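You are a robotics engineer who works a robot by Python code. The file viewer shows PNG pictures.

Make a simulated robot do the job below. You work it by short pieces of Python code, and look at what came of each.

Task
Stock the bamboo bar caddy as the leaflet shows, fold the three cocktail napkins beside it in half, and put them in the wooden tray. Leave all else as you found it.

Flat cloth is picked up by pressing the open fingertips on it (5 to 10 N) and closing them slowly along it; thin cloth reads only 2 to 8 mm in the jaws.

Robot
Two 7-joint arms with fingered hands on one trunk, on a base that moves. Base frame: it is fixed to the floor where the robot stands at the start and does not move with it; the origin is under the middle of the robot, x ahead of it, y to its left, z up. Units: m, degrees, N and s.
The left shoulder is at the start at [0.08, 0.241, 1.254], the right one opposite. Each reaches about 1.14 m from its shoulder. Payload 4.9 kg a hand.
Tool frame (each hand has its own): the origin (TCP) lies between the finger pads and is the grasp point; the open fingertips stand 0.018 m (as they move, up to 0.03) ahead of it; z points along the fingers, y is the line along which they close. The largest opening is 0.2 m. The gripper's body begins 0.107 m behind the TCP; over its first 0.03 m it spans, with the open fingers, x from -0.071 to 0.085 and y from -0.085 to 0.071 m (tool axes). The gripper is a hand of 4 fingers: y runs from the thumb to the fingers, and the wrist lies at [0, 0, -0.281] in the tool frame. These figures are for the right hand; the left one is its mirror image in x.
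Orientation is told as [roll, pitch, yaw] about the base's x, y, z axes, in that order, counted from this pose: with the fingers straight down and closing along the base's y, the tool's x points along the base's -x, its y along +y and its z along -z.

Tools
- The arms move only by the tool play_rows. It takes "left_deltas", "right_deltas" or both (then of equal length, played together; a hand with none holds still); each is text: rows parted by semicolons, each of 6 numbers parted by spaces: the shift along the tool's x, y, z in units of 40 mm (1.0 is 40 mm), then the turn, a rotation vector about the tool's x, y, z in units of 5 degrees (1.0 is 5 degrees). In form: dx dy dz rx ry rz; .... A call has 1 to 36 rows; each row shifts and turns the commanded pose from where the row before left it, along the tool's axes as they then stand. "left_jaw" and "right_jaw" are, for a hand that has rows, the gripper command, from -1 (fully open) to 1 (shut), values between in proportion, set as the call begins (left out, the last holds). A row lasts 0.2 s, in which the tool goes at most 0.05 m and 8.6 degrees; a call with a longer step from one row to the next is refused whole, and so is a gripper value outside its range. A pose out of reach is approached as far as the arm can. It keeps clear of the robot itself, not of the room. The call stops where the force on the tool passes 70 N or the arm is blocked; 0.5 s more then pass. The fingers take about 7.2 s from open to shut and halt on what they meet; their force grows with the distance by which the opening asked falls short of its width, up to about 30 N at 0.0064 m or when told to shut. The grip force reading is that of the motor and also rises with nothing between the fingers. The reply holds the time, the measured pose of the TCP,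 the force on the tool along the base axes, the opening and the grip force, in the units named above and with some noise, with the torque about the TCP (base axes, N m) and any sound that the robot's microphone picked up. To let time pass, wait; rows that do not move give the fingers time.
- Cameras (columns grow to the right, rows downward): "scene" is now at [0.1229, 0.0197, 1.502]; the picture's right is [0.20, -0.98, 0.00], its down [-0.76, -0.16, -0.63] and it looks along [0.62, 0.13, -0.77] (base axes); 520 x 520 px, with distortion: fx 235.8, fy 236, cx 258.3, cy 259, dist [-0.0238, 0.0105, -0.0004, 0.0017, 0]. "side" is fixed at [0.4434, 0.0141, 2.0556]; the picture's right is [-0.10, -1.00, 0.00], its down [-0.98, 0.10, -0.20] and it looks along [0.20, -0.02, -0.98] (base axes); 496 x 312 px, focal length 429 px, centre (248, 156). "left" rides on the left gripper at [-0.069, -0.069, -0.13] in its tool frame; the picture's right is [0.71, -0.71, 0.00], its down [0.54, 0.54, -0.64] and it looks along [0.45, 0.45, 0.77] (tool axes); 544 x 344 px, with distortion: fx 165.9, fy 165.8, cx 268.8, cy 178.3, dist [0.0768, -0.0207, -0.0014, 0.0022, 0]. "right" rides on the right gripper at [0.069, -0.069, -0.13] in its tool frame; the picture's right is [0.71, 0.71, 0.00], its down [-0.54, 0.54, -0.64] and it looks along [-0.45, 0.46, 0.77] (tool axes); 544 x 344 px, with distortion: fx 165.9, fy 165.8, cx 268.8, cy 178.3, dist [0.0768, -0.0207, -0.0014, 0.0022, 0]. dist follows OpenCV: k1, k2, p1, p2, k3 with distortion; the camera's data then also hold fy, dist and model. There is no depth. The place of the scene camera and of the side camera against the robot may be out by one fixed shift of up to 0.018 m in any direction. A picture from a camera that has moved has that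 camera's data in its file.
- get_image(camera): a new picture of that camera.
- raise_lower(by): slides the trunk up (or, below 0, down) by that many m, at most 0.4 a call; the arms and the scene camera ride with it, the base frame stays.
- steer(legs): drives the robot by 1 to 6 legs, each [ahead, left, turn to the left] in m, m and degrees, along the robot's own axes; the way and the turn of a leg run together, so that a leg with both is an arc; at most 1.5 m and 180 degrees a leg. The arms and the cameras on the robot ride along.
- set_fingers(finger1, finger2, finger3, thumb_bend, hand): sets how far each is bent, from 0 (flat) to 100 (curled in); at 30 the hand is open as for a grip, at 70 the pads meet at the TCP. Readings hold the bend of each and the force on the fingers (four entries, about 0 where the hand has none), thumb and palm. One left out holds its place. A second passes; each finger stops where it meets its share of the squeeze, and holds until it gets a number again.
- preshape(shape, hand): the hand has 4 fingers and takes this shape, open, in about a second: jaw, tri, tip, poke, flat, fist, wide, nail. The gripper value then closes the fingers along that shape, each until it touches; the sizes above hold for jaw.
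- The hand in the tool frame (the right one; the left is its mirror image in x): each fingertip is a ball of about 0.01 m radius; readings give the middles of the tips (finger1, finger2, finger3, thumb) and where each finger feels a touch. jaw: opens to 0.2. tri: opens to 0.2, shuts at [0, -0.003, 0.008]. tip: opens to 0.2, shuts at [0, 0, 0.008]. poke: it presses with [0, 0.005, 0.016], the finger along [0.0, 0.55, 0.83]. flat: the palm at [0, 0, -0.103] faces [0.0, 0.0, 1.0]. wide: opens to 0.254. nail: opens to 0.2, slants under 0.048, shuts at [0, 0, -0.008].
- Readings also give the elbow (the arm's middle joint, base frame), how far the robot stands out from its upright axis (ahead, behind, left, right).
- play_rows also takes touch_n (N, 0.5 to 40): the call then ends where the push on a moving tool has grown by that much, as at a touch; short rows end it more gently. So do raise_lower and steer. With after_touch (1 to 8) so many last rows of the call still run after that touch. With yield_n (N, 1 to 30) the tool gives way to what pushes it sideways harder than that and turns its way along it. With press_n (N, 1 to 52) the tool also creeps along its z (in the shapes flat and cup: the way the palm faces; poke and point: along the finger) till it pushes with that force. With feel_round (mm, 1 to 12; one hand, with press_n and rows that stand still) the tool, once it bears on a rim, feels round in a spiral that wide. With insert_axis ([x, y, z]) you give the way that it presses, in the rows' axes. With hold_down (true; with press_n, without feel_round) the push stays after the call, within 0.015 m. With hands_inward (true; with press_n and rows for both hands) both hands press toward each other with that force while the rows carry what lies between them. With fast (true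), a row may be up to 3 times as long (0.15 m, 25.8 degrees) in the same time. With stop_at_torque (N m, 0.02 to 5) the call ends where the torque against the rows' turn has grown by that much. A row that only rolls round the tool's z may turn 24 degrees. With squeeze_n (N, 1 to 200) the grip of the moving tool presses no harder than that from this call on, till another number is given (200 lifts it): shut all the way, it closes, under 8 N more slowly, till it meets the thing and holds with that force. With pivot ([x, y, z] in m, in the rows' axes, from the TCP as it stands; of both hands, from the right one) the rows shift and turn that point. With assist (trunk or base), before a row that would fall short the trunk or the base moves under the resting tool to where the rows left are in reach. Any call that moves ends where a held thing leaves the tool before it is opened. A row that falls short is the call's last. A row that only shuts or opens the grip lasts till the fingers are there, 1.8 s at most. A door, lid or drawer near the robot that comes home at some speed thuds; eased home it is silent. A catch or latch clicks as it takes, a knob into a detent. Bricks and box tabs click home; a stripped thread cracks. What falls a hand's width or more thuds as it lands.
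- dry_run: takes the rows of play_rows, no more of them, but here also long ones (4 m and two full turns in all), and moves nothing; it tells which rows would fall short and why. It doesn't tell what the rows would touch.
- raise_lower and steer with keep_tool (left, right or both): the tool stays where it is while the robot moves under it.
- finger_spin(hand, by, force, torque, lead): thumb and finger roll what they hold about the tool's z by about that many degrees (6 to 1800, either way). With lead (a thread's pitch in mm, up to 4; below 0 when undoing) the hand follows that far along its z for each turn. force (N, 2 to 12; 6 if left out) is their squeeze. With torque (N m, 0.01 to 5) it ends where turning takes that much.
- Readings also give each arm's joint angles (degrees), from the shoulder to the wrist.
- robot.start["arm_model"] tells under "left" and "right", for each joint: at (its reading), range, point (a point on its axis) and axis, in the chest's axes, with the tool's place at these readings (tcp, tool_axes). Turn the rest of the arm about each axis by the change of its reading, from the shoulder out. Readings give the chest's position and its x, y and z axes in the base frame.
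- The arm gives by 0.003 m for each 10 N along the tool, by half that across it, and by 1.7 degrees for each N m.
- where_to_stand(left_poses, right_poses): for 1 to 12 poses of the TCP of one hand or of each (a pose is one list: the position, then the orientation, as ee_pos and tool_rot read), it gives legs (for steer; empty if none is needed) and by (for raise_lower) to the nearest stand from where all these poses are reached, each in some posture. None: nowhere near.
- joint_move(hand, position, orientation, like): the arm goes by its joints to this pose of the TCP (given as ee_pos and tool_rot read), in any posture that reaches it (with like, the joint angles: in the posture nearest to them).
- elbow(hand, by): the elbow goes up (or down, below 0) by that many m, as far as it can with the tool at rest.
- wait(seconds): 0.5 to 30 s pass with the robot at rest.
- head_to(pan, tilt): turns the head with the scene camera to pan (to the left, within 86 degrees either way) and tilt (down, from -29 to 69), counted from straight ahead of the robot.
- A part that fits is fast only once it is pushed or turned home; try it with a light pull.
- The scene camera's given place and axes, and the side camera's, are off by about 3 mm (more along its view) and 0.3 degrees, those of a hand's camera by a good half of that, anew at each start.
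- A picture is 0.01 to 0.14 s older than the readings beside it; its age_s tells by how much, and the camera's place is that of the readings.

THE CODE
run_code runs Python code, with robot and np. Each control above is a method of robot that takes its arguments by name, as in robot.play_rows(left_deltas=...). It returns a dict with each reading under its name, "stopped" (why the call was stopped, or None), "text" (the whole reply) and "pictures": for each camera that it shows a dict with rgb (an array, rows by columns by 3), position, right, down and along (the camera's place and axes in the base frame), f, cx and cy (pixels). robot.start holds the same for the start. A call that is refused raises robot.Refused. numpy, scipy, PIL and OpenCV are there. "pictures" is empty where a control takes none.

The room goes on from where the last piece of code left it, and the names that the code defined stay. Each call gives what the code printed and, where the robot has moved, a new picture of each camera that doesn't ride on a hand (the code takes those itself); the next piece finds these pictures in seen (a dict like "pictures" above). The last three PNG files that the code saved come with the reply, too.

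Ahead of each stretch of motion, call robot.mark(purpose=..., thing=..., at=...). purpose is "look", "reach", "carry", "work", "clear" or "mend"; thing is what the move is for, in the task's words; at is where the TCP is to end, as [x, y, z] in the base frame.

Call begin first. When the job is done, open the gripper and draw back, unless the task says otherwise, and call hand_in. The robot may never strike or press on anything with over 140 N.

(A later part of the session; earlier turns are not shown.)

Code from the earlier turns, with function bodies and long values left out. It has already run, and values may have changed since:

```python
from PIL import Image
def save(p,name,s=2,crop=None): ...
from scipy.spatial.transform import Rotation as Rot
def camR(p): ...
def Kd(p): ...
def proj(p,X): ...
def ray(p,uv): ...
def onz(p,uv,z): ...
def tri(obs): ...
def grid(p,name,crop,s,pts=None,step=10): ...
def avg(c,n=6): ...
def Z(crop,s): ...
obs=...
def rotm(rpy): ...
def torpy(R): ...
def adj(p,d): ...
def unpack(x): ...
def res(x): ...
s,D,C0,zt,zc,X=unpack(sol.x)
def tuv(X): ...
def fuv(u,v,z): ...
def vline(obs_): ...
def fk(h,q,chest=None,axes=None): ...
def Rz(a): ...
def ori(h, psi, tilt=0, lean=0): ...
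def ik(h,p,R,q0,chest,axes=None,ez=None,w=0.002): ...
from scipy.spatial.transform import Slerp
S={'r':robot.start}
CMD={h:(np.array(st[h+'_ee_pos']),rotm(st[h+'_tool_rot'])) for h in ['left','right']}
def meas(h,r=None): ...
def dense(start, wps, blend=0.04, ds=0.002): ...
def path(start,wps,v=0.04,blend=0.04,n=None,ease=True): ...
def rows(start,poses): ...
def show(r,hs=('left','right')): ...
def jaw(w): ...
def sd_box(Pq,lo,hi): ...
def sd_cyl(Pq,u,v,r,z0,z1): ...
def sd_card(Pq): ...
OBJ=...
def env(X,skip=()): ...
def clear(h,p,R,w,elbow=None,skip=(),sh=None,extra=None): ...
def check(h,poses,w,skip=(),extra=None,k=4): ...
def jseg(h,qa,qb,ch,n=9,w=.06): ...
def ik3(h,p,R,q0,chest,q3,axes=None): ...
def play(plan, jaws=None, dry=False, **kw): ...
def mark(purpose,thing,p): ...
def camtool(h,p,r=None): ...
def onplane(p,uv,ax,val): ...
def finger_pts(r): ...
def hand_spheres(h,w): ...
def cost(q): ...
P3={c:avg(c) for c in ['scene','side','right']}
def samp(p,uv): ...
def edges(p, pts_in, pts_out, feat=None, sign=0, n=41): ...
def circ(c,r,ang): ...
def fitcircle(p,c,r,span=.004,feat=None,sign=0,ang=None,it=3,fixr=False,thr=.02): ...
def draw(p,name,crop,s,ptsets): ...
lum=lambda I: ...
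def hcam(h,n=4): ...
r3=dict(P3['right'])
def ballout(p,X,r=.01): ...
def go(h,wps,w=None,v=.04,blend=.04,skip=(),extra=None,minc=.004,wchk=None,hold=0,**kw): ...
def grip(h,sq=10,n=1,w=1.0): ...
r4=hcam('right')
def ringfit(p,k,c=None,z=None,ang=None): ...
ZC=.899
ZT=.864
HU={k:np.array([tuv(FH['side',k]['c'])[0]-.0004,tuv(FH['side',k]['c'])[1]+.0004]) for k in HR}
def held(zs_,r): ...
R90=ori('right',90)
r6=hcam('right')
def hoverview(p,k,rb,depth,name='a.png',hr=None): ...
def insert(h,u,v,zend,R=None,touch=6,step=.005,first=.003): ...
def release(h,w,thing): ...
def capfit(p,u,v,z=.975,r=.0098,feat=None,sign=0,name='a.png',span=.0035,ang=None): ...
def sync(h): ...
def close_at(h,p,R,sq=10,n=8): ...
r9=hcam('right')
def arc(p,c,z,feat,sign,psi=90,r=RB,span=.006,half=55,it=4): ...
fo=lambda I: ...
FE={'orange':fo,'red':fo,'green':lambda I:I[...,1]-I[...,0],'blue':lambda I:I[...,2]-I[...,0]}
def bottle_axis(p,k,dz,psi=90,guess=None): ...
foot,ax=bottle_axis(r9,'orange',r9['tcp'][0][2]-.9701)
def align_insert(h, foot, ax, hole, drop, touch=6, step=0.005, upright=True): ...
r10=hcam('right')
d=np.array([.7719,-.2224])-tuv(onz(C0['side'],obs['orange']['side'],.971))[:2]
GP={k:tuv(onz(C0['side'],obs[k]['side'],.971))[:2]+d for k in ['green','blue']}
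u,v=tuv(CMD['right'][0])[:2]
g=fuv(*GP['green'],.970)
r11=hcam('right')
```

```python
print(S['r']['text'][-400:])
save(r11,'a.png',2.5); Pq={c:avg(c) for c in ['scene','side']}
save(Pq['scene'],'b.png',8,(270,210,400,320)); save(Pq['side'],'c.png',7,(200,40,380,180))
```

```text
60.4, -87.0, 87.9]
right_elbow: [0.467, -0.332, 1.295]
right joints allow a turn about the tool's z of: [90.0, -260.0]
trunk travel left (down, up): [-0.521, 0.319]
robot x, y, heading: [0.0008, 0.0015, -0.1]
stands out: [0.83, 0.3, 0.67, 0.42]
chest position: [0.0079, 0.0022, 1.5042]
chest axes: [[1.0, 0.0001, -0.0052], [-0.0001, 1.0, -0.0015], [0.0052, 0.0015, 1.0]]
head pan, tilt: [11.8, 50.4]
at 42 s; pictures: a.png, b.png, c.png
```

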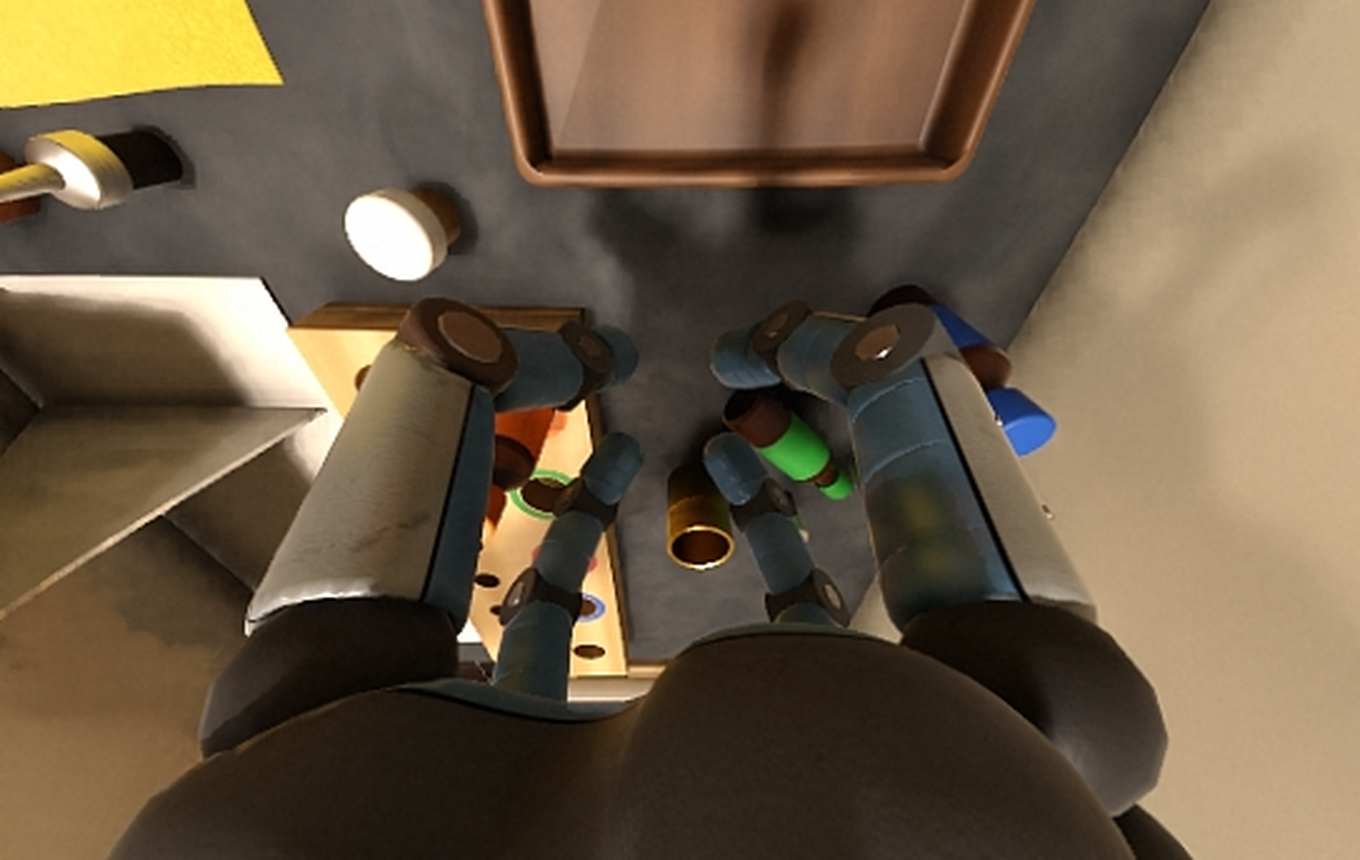

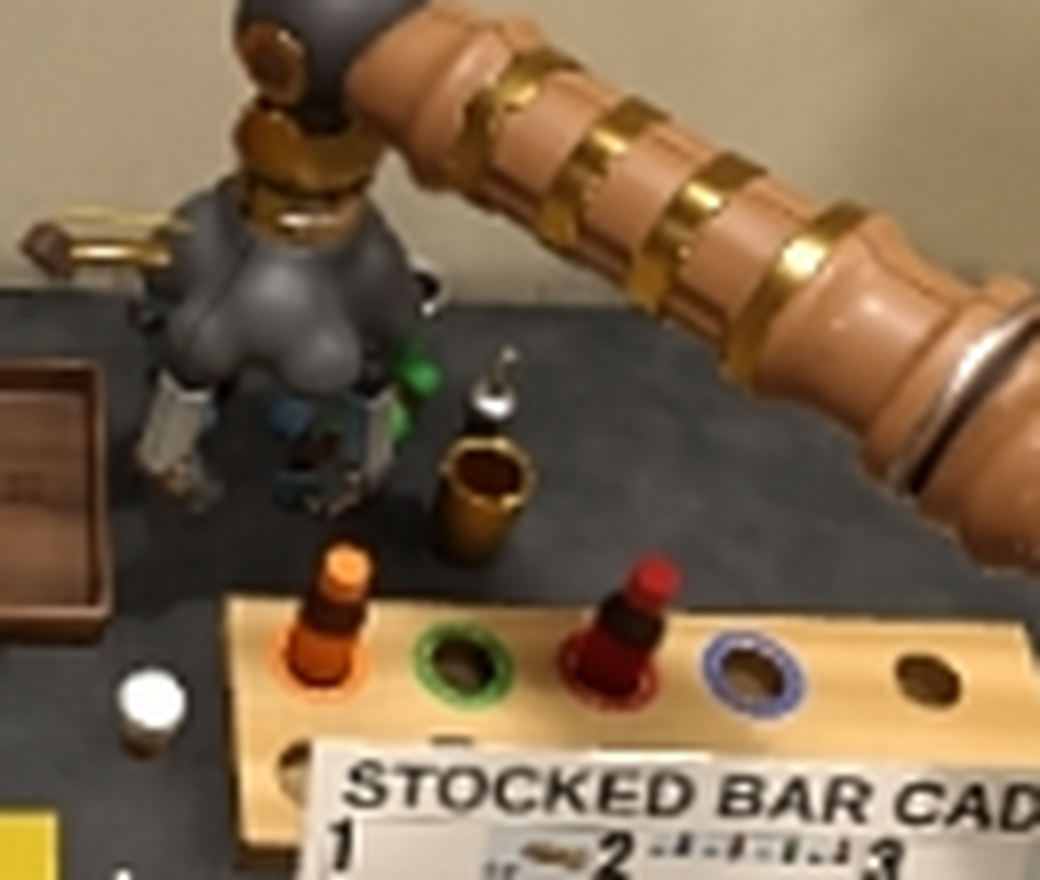

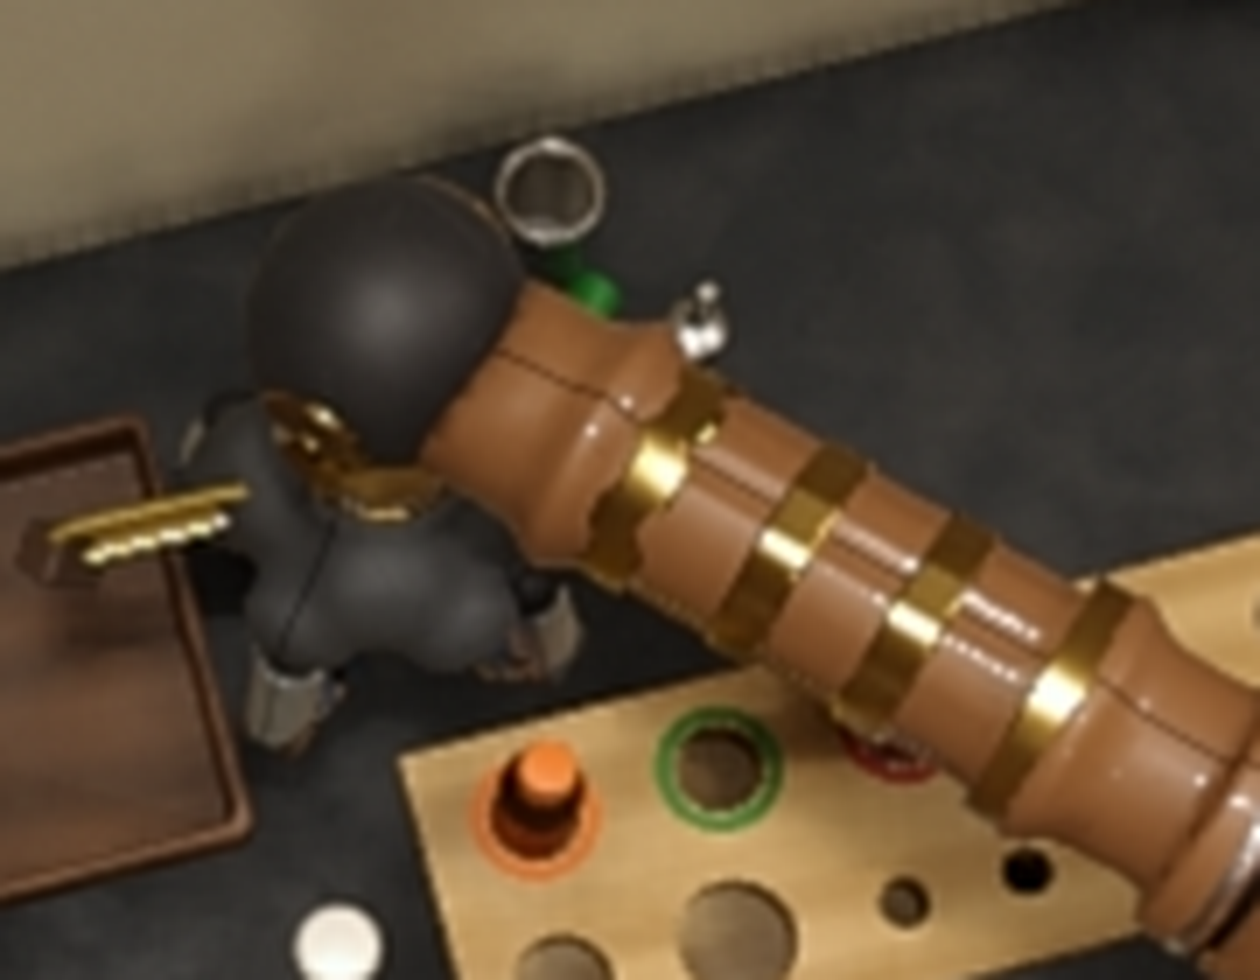

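```python
r12=hcam('right')
grid(r12,'a.png',(270,140,370,240),11)
zz=Z((0,0),2.5)
zax=ZT+.016
print(tuv(onz(r12,zz(742,408),zax)),tuv(onz(r12,zz(842,490),zax)))
print(tuv(onz(C0['side'],Z((200,40),7)(598,292),zax-.003)))
sd0=P3['side']['rgb'].astype(int); d=np.abs(Pq['side']['rgb'].astype(int)-sd0).sum(2)
Image.fromarray(np.clip(d*2,0,255).astype(np.uint8)).crop((200,40,380,260)).resize((900,1100),Image.NEAREST).save('b.png')
```

```text
[ 0.785 -0.206  0.88 ] [ 0.8672 -0.2813  0.88  ]
[ 0.8643 -0.2792  0.877 ]
at 42 s; pictures: a.png, b.png
```

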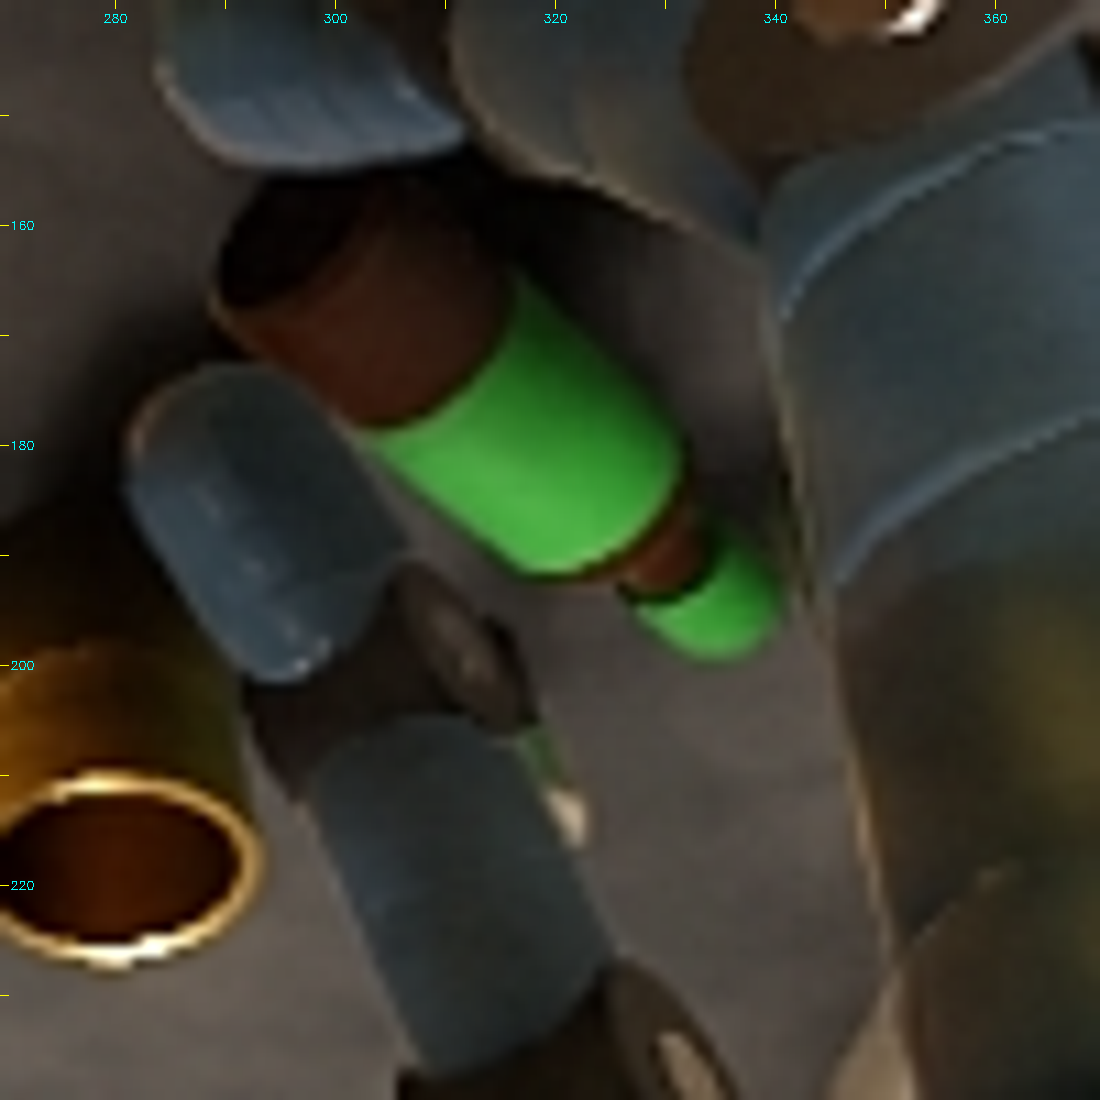

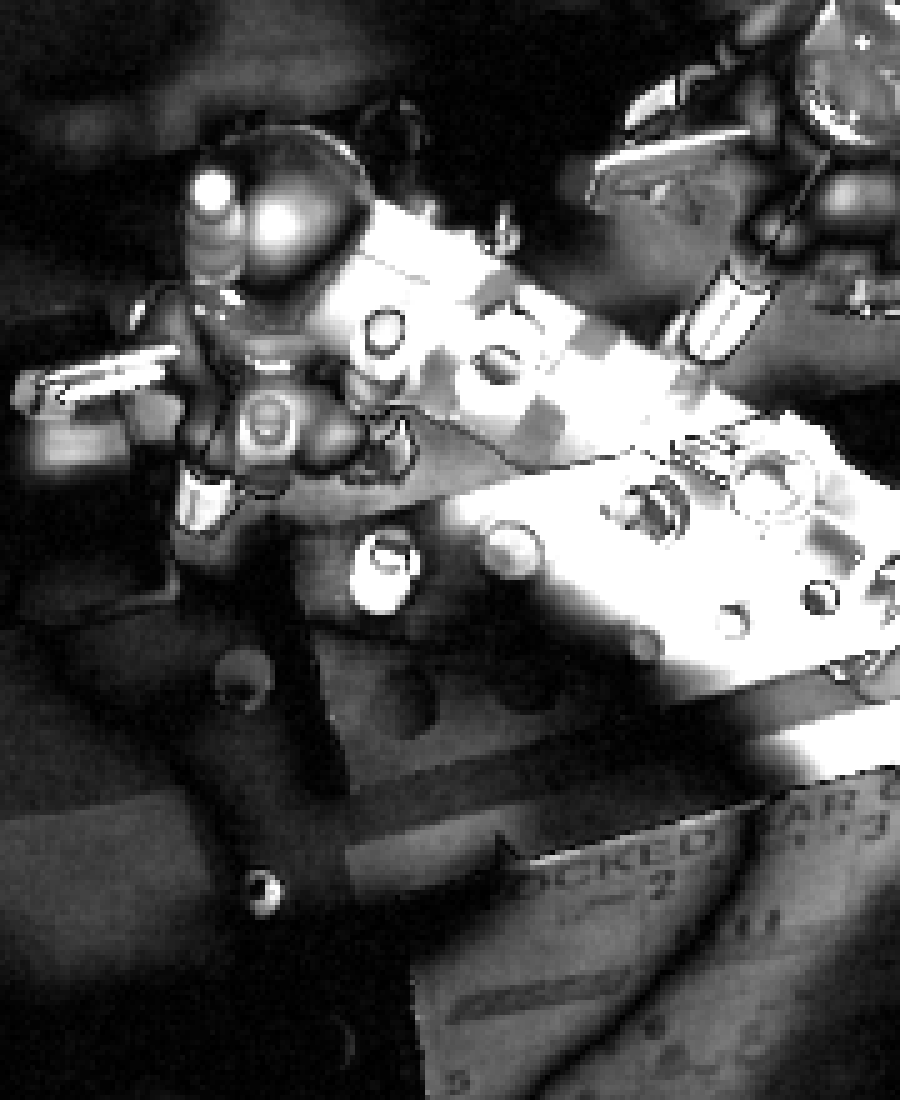

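```python
def path(start,wps,v=0.04,blend=0.03,n=None,acc=.012):
    # waypoints (p,R[,speed per row on the leg that ends there]); speed ramps by acc per row
    ps=[start[0]]+[np.array(w[0],float) for w in wps]; Rs=[start[1]]+[w[1] for w in wps]
    L=[max(np.linalg.norm(ps[i+1]-ps[i]),np.degrees(Rot.from_matrix(Rs[i].T@Rs[i+1]).magnitude())*0.0055,1e-6) for i in range(len(wps))]
    t,Pp,Q=dense(start,wps,blend,ds=.001); sb=np.cumsum(L)
    vv=np.array([w[2] if len(w)>2 else v for w in wps])[np.minimum(np.searchsorted(sb,t),len(wps)-1)].astype(float)
    dt=t[1]-t[0]; vv[0]=min(vv[0],.008); vv[-1]=min(vv[-1],.006)
    for i in range(1,len(t)): vv[i]=min(vv[i],np.sqrt(vv[i-1]**2+2*acc*dt))
    for i in range(len(t)-2,-1,-1): vv[i]=min(vv[i],np.sqrt(vv[i+1]**2+2*acc*dt))
    T=np.r_[0,np.cumsum(dt/((vv[1:]+vv[:-1])/2))]
    if n is None: n=max(1,int(np.ceil(T[-1])))
    s=np.interp(np.arange(1,n+1)/n*T[-1],T,t); sl=Slerp(t,Q)
    return [(np.array([np.interp(x,t,Pp[:,k]) for k in range(3)]),sl(min(x,t[-1])).as_matrix()) for x in s]
def lagged(start,poses,tau=.22,sub=4):
    out=[];p,R=start;p=p.copy();prev=start;a=1-np.exp(-.2/sub/tau)
    for q in poses+[poses[-1]]*2:
        rv=Rot.from_matrix(prev[1].T@q[1]).as_rotvec()
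        for j in range(1,sub+1):
            pc=prev[0]+(q[0]-prev[0])*j/sub; Rc=prev[1]@Rot.from_rotvec(rv*j/sub).as_matrix()
            p=p+a*(pc-p); R=R@Rot.from_rotvec(a*Rot.from_matrix(R.T@Rc).as_rotvec()).as_matrix()
            out.append((p,R))
            if j%2==0: out.append((pc,Rc))
        prev=q
    return out
def go(h,wps,w=None,v=.04,blend=.025,skip=(),extra=None,minc=.004,wchk=None,hold=0,test=False,**kw):
    sync(h); ps=path(CMD[h],wps,v=v,blend=blend); ps+= [ps[-1]]*hold
    c=check(h,lagged(CMD[h],ps),wchk if wchk is not None else S['r'][h+'_gripper_width'],skip,extra,k=5); print(len(ps),'rows; clearance',c)
    t=robot.dry_run(**{h+'_deltas':rows(CMD[h],ps[:36])})['text']
    if test: print(t[:300]); return ps
    assert c[0][1]>=minc*1e3,'too close'
    assert t.startswith('every row'),t
    r=play({h:ps},None if w is None else {h:w},**kw); show(r,[h]); return r
def show(r,hs=('left','right')):
    print('t',r['time_s'],'stopped:',(r['stopped'] or '')[:90])
    for h in hs:
        p,R=meas(h,r)
        print(h,'uvz',tuv(p),'err',((p-CMD[h][0])*1e3).round(1),np.degrees(Rot.from_matrix(CMD[h][1].T@R).as_rotvec()).round(1),'F',r[h+'_wrist_force'],'w',r[h+'_gripper_width'],'ff',r[h+'_finger forces'])
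        print('   q',r[h+'_joint angles'],'elbow',tuv(r[h+'_elbow']).round(3))
    ex=[l for l in r['text'].split('\n') if l!=r['stopped'] and not any(l.startswith(k) for k in ['time_s','left_','right_','trunk travel','robot x','stands out','chest','head pan','left joints','right joints'])]
    if ex: print('  ',ex)
# what the lag did on the last way (old profile: 9 rows at 0.03)
del OBJ['green']
for i,s_ in enumerate([.01,.04,.07,.10]): OBJ['green%d'%i]=[.785+.738*s_,-.206-.674*s_,.018,.897]
Rb=ori('right',90,12,187); g=fuv(*GP['blue'],.962)-Rb[:,2]*.008
u,v=tuv(meas('right')[0])[:2]
wps=[(fuv(u,v,1.03),R90,.025),(g+[0,0,.075],Rb,.03),(g,Rb,.012)]
ps=go('right',wps,test=True,wchk=.056)
```

```text
15 rows; clearance [('blue', 10), ('orange', 17), ('wall', 33), ('caddy', 57), ('steel', 59)]
every row is in reach
right fingertips at the last pose, as now bent (base frame): [[0.903, 0.015, 0.968], [0.911, -0.031, 0.966], [0.866, -0.038, 0.956], [0.858, 0.008, 0.957]]
at 42 s; pictures: scene, side
```

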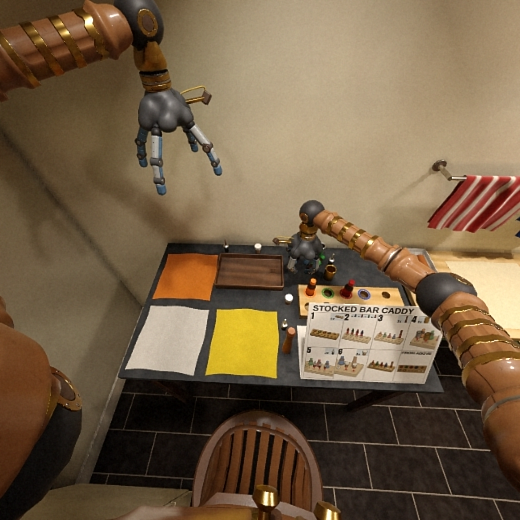

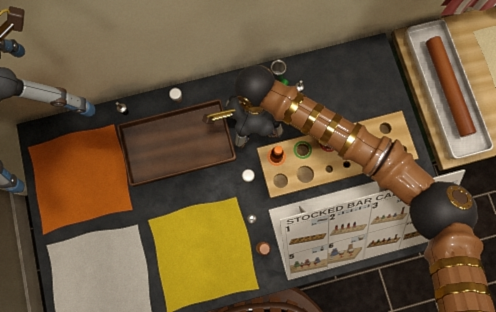

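```python
g=fuv(*GP['blue'],.964)-Rb[:,2]*.008
wps=[(fuv(u,v,1.03),R90,.025),(g+[0,0,.075],Rb,.03),(g,Rb,.012)]
mark('reach','blue bitters bottle',g)
go('right',wps,jaw(.056),wchk=.056)
r13=hcam('right')
c=capfit(r13,*GP['blue'],feat=lambda I:I[...,2],sign=-1); save(r13,'b.png',2.5)
```

```text
15 rows; clearance [('blue', 10), ('orange', 17), ('wall', 33), ('caddy', 57), ('green0', 60)]
t 45.7 stopped: 
right uvz [ 0.8692 -0.1544  0.9721] err [0.5 0.2 0.3] [0.2 0.1 0.1] F [-0.2, -0.5, 3.7] w 0.0542 ff [0.0, 0.1, 0.0, 0.1, 0.0, 0.1]
   q [9.7, 64.5, -77.9, 51.7, 57.7, -72.1, 77.8] elbow [ 0.438 -0.345  1.319]
cap [ 0.8694 -0.1534  0.975 ] 0.01 0.00025 46 tcp [ 0.8692 -0.1544  0.9721]
at 46 s; pictures: scene, side, a.png, b.png
```

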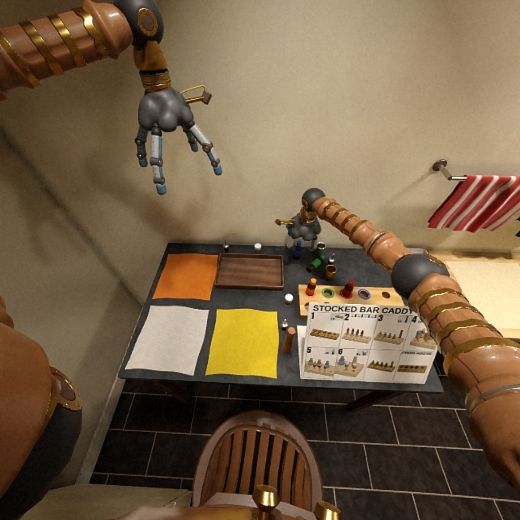

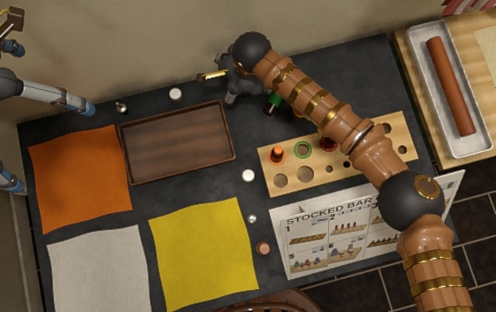

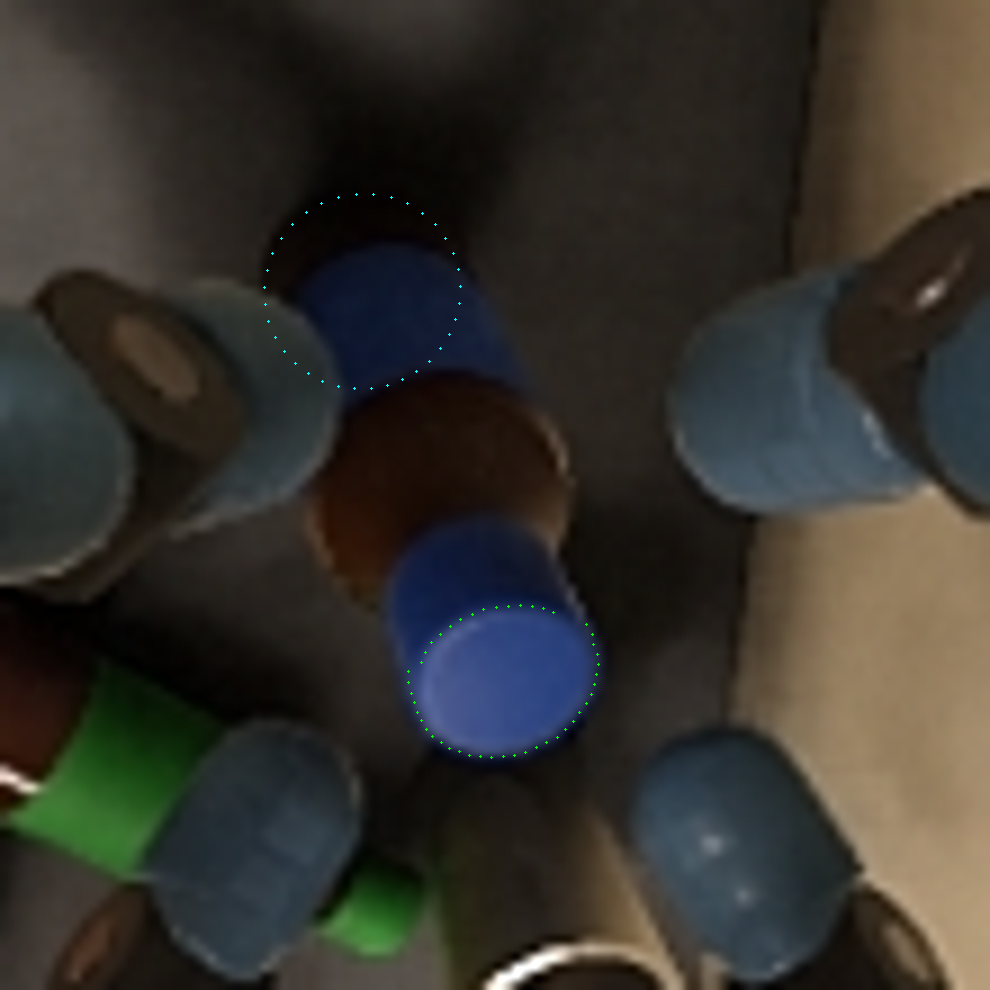

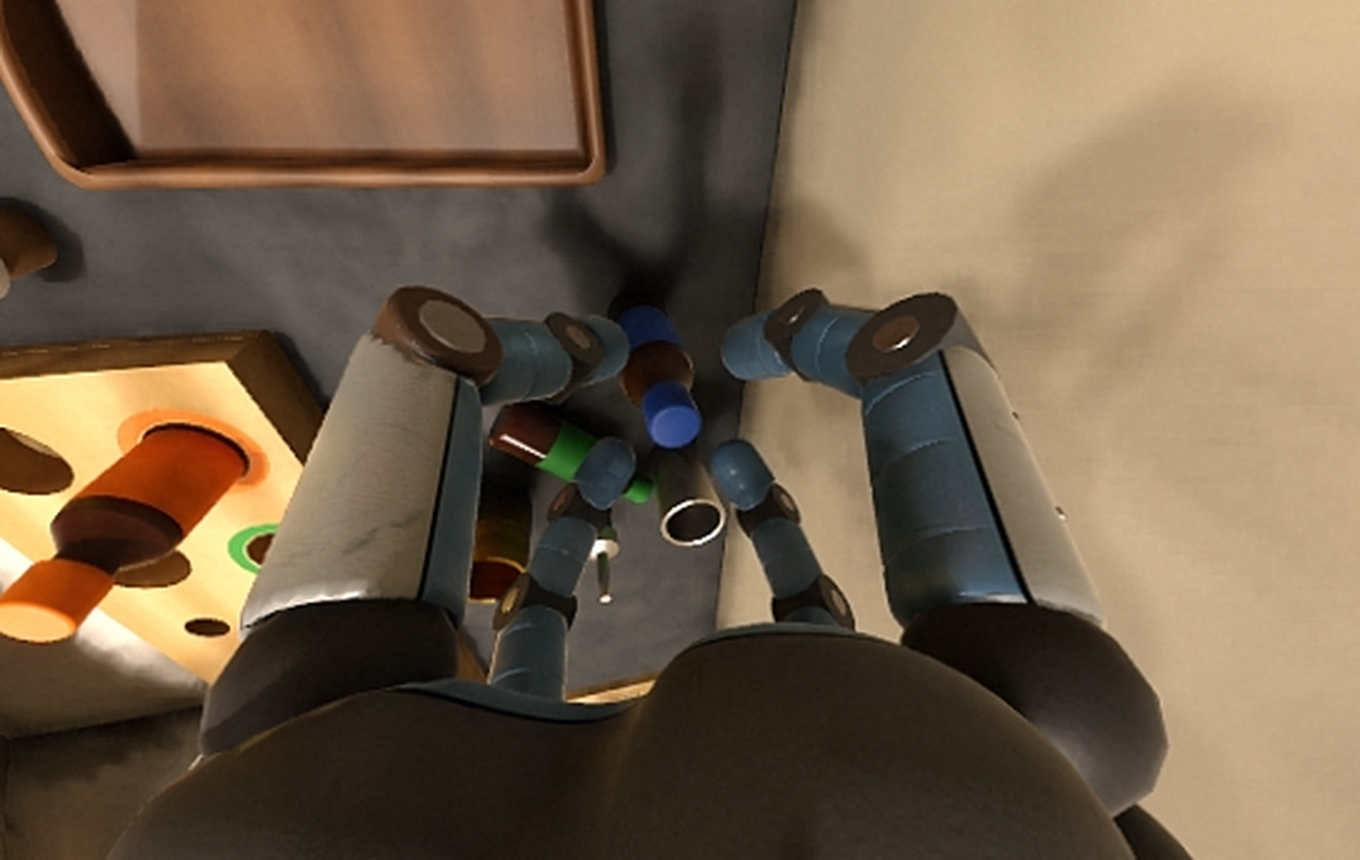

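```python
g=fuv(.8694,-.1537,.964)-Rb[:,2]*.008
close_at('right',g,Rb,n=8); zp=meas('right')[0][2]
assert min(np.array(S['r']['right_finger forces'])[[0,1,2,4]])>3
def heldw(h,pts,r):
    p,R=meas(h); return np.c_[(np.array(pts)-p)@R,np.full(len(pts),r)]
EX=heldw('right',[fuv(.8694,-.1537,z) for z in [.88,.9,.92,.94]],.016)
off=g-fuv(.8694,-.1537,0); u,v=HU['blue']; del OBJ['blue']
mark('carry','blue bitters bottle',fuv(u,v,.011)+off)
go('right',[(g+[0,0,.115],Rb,.025),(fuv(.74,-.39,.11)+off,Rb,.035),(fuv(u,v,.075)+off,Rb,.025),(fuv(u,v,.045)+off,Rb,.012)],skip=['table'],extra=EX)
r14=hcam('right')
foot,ax=bottle_axis(r14,'blue',r14['tcp'][0][2]-zp)
f=ringfit(r14,'blue',c=fuv(u,v,ZC),ang=np.arange(0,180,5)); print(tuv(f['c']),f['r'],f['n'])
```

```text
t 47.7 stopped: 
right uvz [ 0.8674 -0.1535  0.9713] err [-0.4  0.4 -0.5] [ 0.3 -0.   0.1] F [-0.1, -0.8, 2.5] w 0.0166 ff [7.7, 7.3, 8.1, 0.1, 6.8, 0.0]
   q [9.9, 64.4, -78.0, 52.2, 57.5, -72.2, 78.1] elbow [ 0.438 -0.346  1.318]
20 rows; clearance [('caddy', 11), ('wall', 38), ('p2', 39), ('red', 40), ('brass', 44)]
t 52.8 stopped: 
right uvz [ 0.6527 -0.4185  1.0174] err [ 0.7 -1.3  0.6] [-0.4 -0.   0. ] F [0.6, 0.6, 1.5] w 0.017 ff [9.0, 9.4, 8.7, 0.0, 9.2, 0.1]
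   q [60.5, 59.5, -90.1, 101.2, 54.7, -84.2, 75.0] elbow [ 0.212 -0.598  1.276]
[[ 0.655  -0.4171  1.0211]
 [ 0.6562 -0.4175  0.9776]
 [ 0.6591 -0.4179  0.9341]] 
slope deg [-2.7318  0.555 ] foot [ 0.66   -0.4181  0.9101]
[ 0.6538 -0.4175  0.899 ] 0.025540147249312126 34
at 53 s; pictures: scene, side, a.png
```

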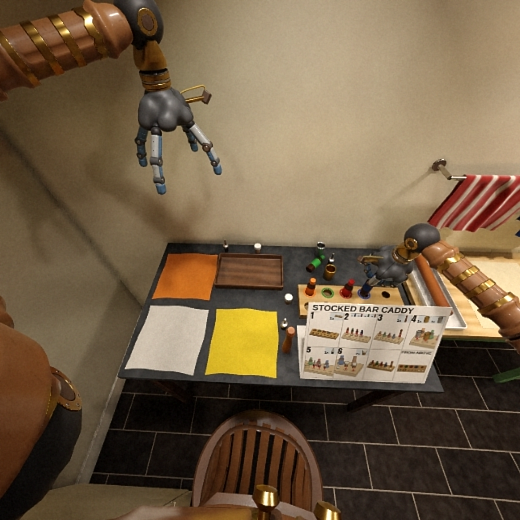

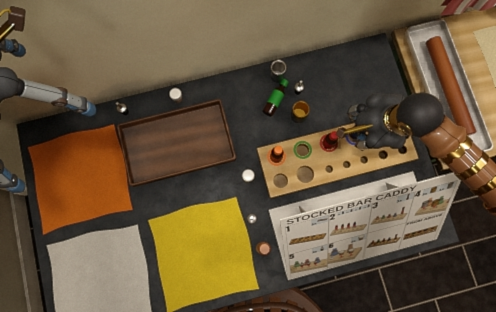

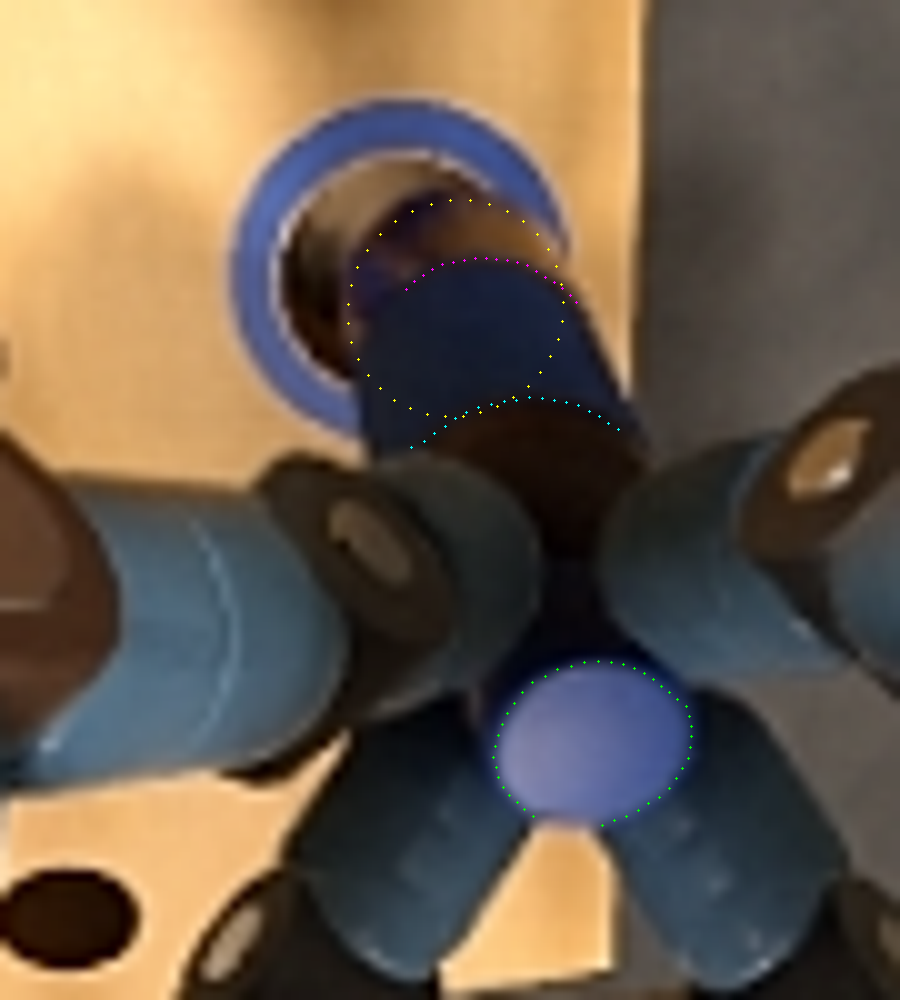

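```python
Pq={c:avg(c) for c in ['scene','side']}
def align_insert(h,foot,ax,hole,drop,touch=6,step=.005,upright=True):
    sync(h); p0,R_=CMD[h]
    a=np.cross(ax,[0,0,1.]); Rc=Rot.from_rotvec(a/max(np.linalg.norm(a),1e-9)*np.arccos(min(1,ax[2]))*(1 if upright else 0)).as_matrix()
    p1=fuv(hole[0],hole[1],foot[2])+Rc@(p0-foot); R1=Rc@R_
    ds=np.r_[.0005,.0015,.003,np.arange(.003+step,drop,step),drop]
    r=play({h:[(p1-[0,0,d],R1) for d in ds]},touch_n=touch); show(r,[h]); print('went down',p1[2]-meas(h)[0][2],'foot z',foot[2]-(p1[2]-meas(h)[0][2])); return r
r=align_insert('right',foot,ax,(.6538,-.4175),.043)
r15=hcam('right'); hoverview(r15,'blue',.016,.970-ZT)
grid(Pq['side'],'b.png',(245,50,325,130),12)
```

```text
t 55.7 stopped: stopped in row 11 (right hand): the force on the tool changed by as much as was asked; the
right uvz [ 0.6512 -0.4189  0.9828] err [0. 0. 0.] [0. 0. 0.] F [-1.3, -0.2, 3.1] w 0.0172 ff [8.9, 9.4, 10.5, 0.0, 9.6, 0.0]
   q [59.3, 58.0, -91.2, 97.0, 54.8, -83.2, 73.2] elbow [ 0.217 -0.589  1.266]
went down 0.03481547680056607 foot z 0.875284523199434
at 56 s; pictures: scene, side, a.png, b.png
```

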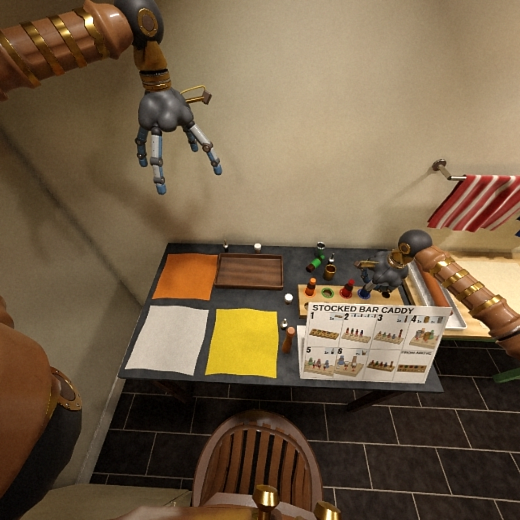

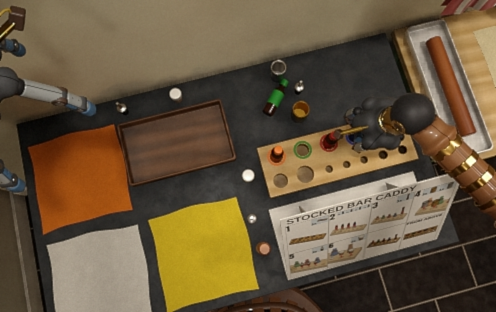

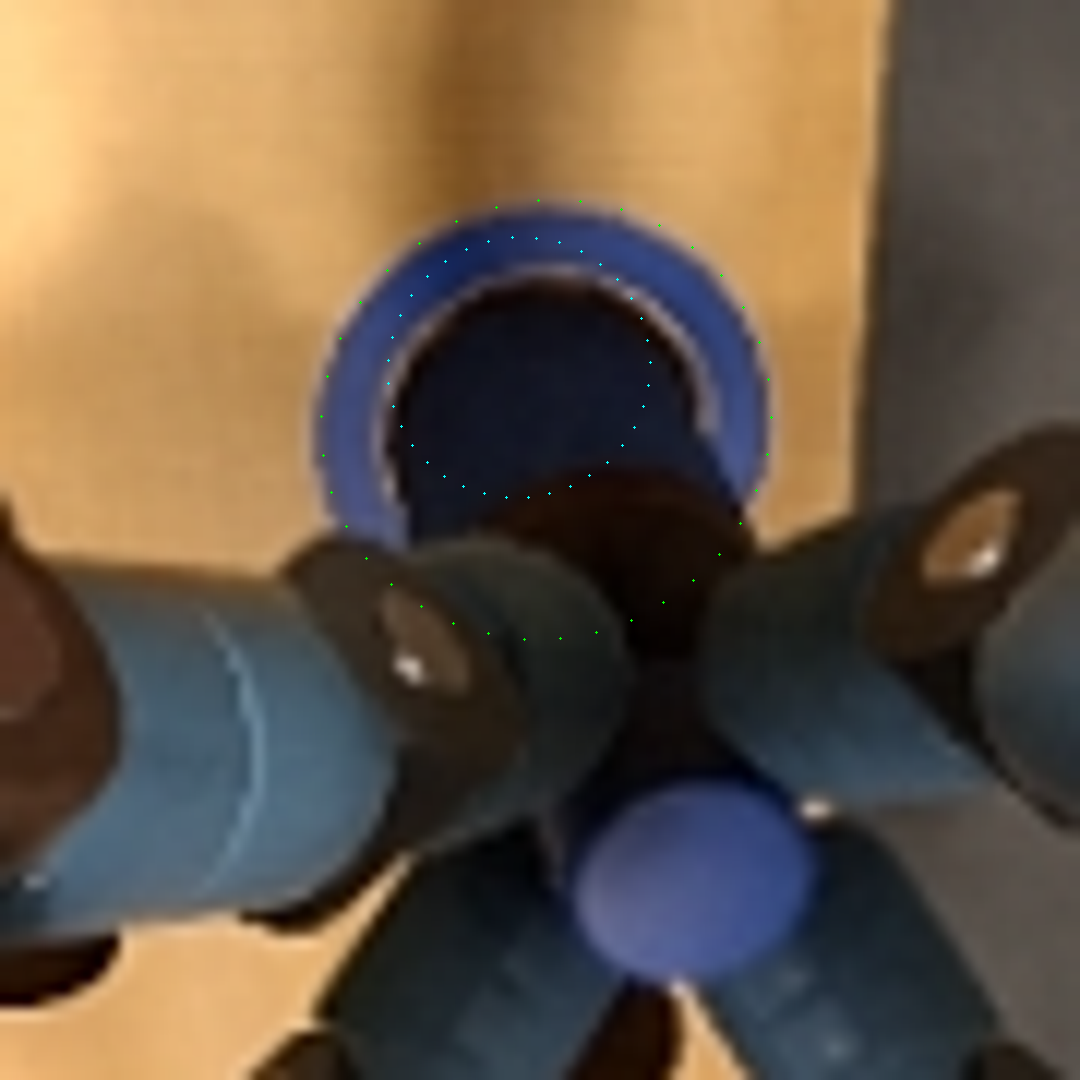

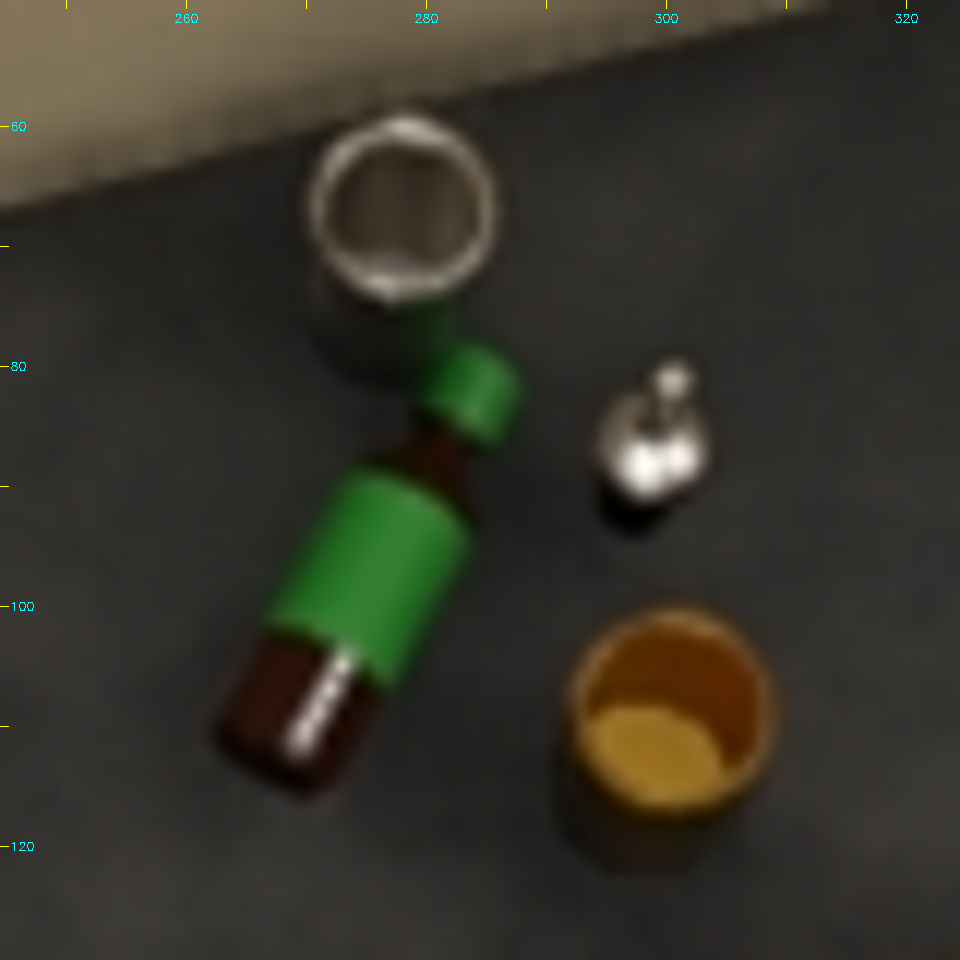

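```python
z12=Z((245,50),12)
F0=tuv(onz(C0['side'],z12(266,768),.877)); F1=tuv(onz(C0['side'],z12(492,362),.877)); print(F0,F1,np.linalg.norm(F1-F0))
print('r13',tuv(onz(r13,zz(503,425),.88)),tuv(onz(r13,zz(648,490),.88)),'r12',tuv(onz(r12,Z((270,140),11)(290,235),.88)))
# pourer 2 and cups from the two near pictures
print('tip',[tuv(x) if i==0 else x for i,x in enumerate(tri([(r3,zz(865,125)),(r4,zz(1000,147)),(r13,zz(606,598))]))])
for z in [.928,.932,.936]:
    o=[]
    for p in [r3,r4,r12]:
        f=fitcircle(p,fuv(.759,-.289,z),.023,.003,feat=lambda I:I[...,0]-I[...,2],sign=-1,ang=np.arange(180,380,5)); o.append((tuv(f['c'])[:2],round(f['r'],4)) if f else None)
    print('brass',z,o)
grid(r4,'a.png',(260,0,544,90),5)
grid(r13,'b.png',(180,150,310,255),9)
```

```text
[ 0.7842 -0.2023  0.877 ] [ 0.8685 -0.2821  0.877 ] 0.11606944185158832
r13 [ 0.7837 -0.2052  0.88  ] [ 0.8684 -0.2768  0.88  ] r12 [ 0.7839 -0.2025  0.88  ]
tip [array([ 0.8307, -0.3084,  0.9427]), [array([-0.6,  0.1]), array([-0.8, -1. ]), array([0.9, 0.4])]]
brass 0.928 [(array([ 0.7603, -0.2903]), np.float64(0.023)), (array([ 0.7604, -0.2904]), np.float64(0.023)), (array([ 0.7591, -0.2892]), np.float64(0.0233))]
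brass 0.932 [(array([ 0.76  , -0.2903]), np.float64(0.0227)), (array([ 0.7598, -0.2905]), np.float64(0.0225)), (array([ 0.7587, -0.2838]), np.float64(0.0227))]
brass 0.936 [(array([ 0.7596, -0.2903]), np.float64(0.0224)), (array([ 0.7592, -0.2906]), np.float64(0.0219)), None]
at 56 s; pictures: a.png, b.png
```

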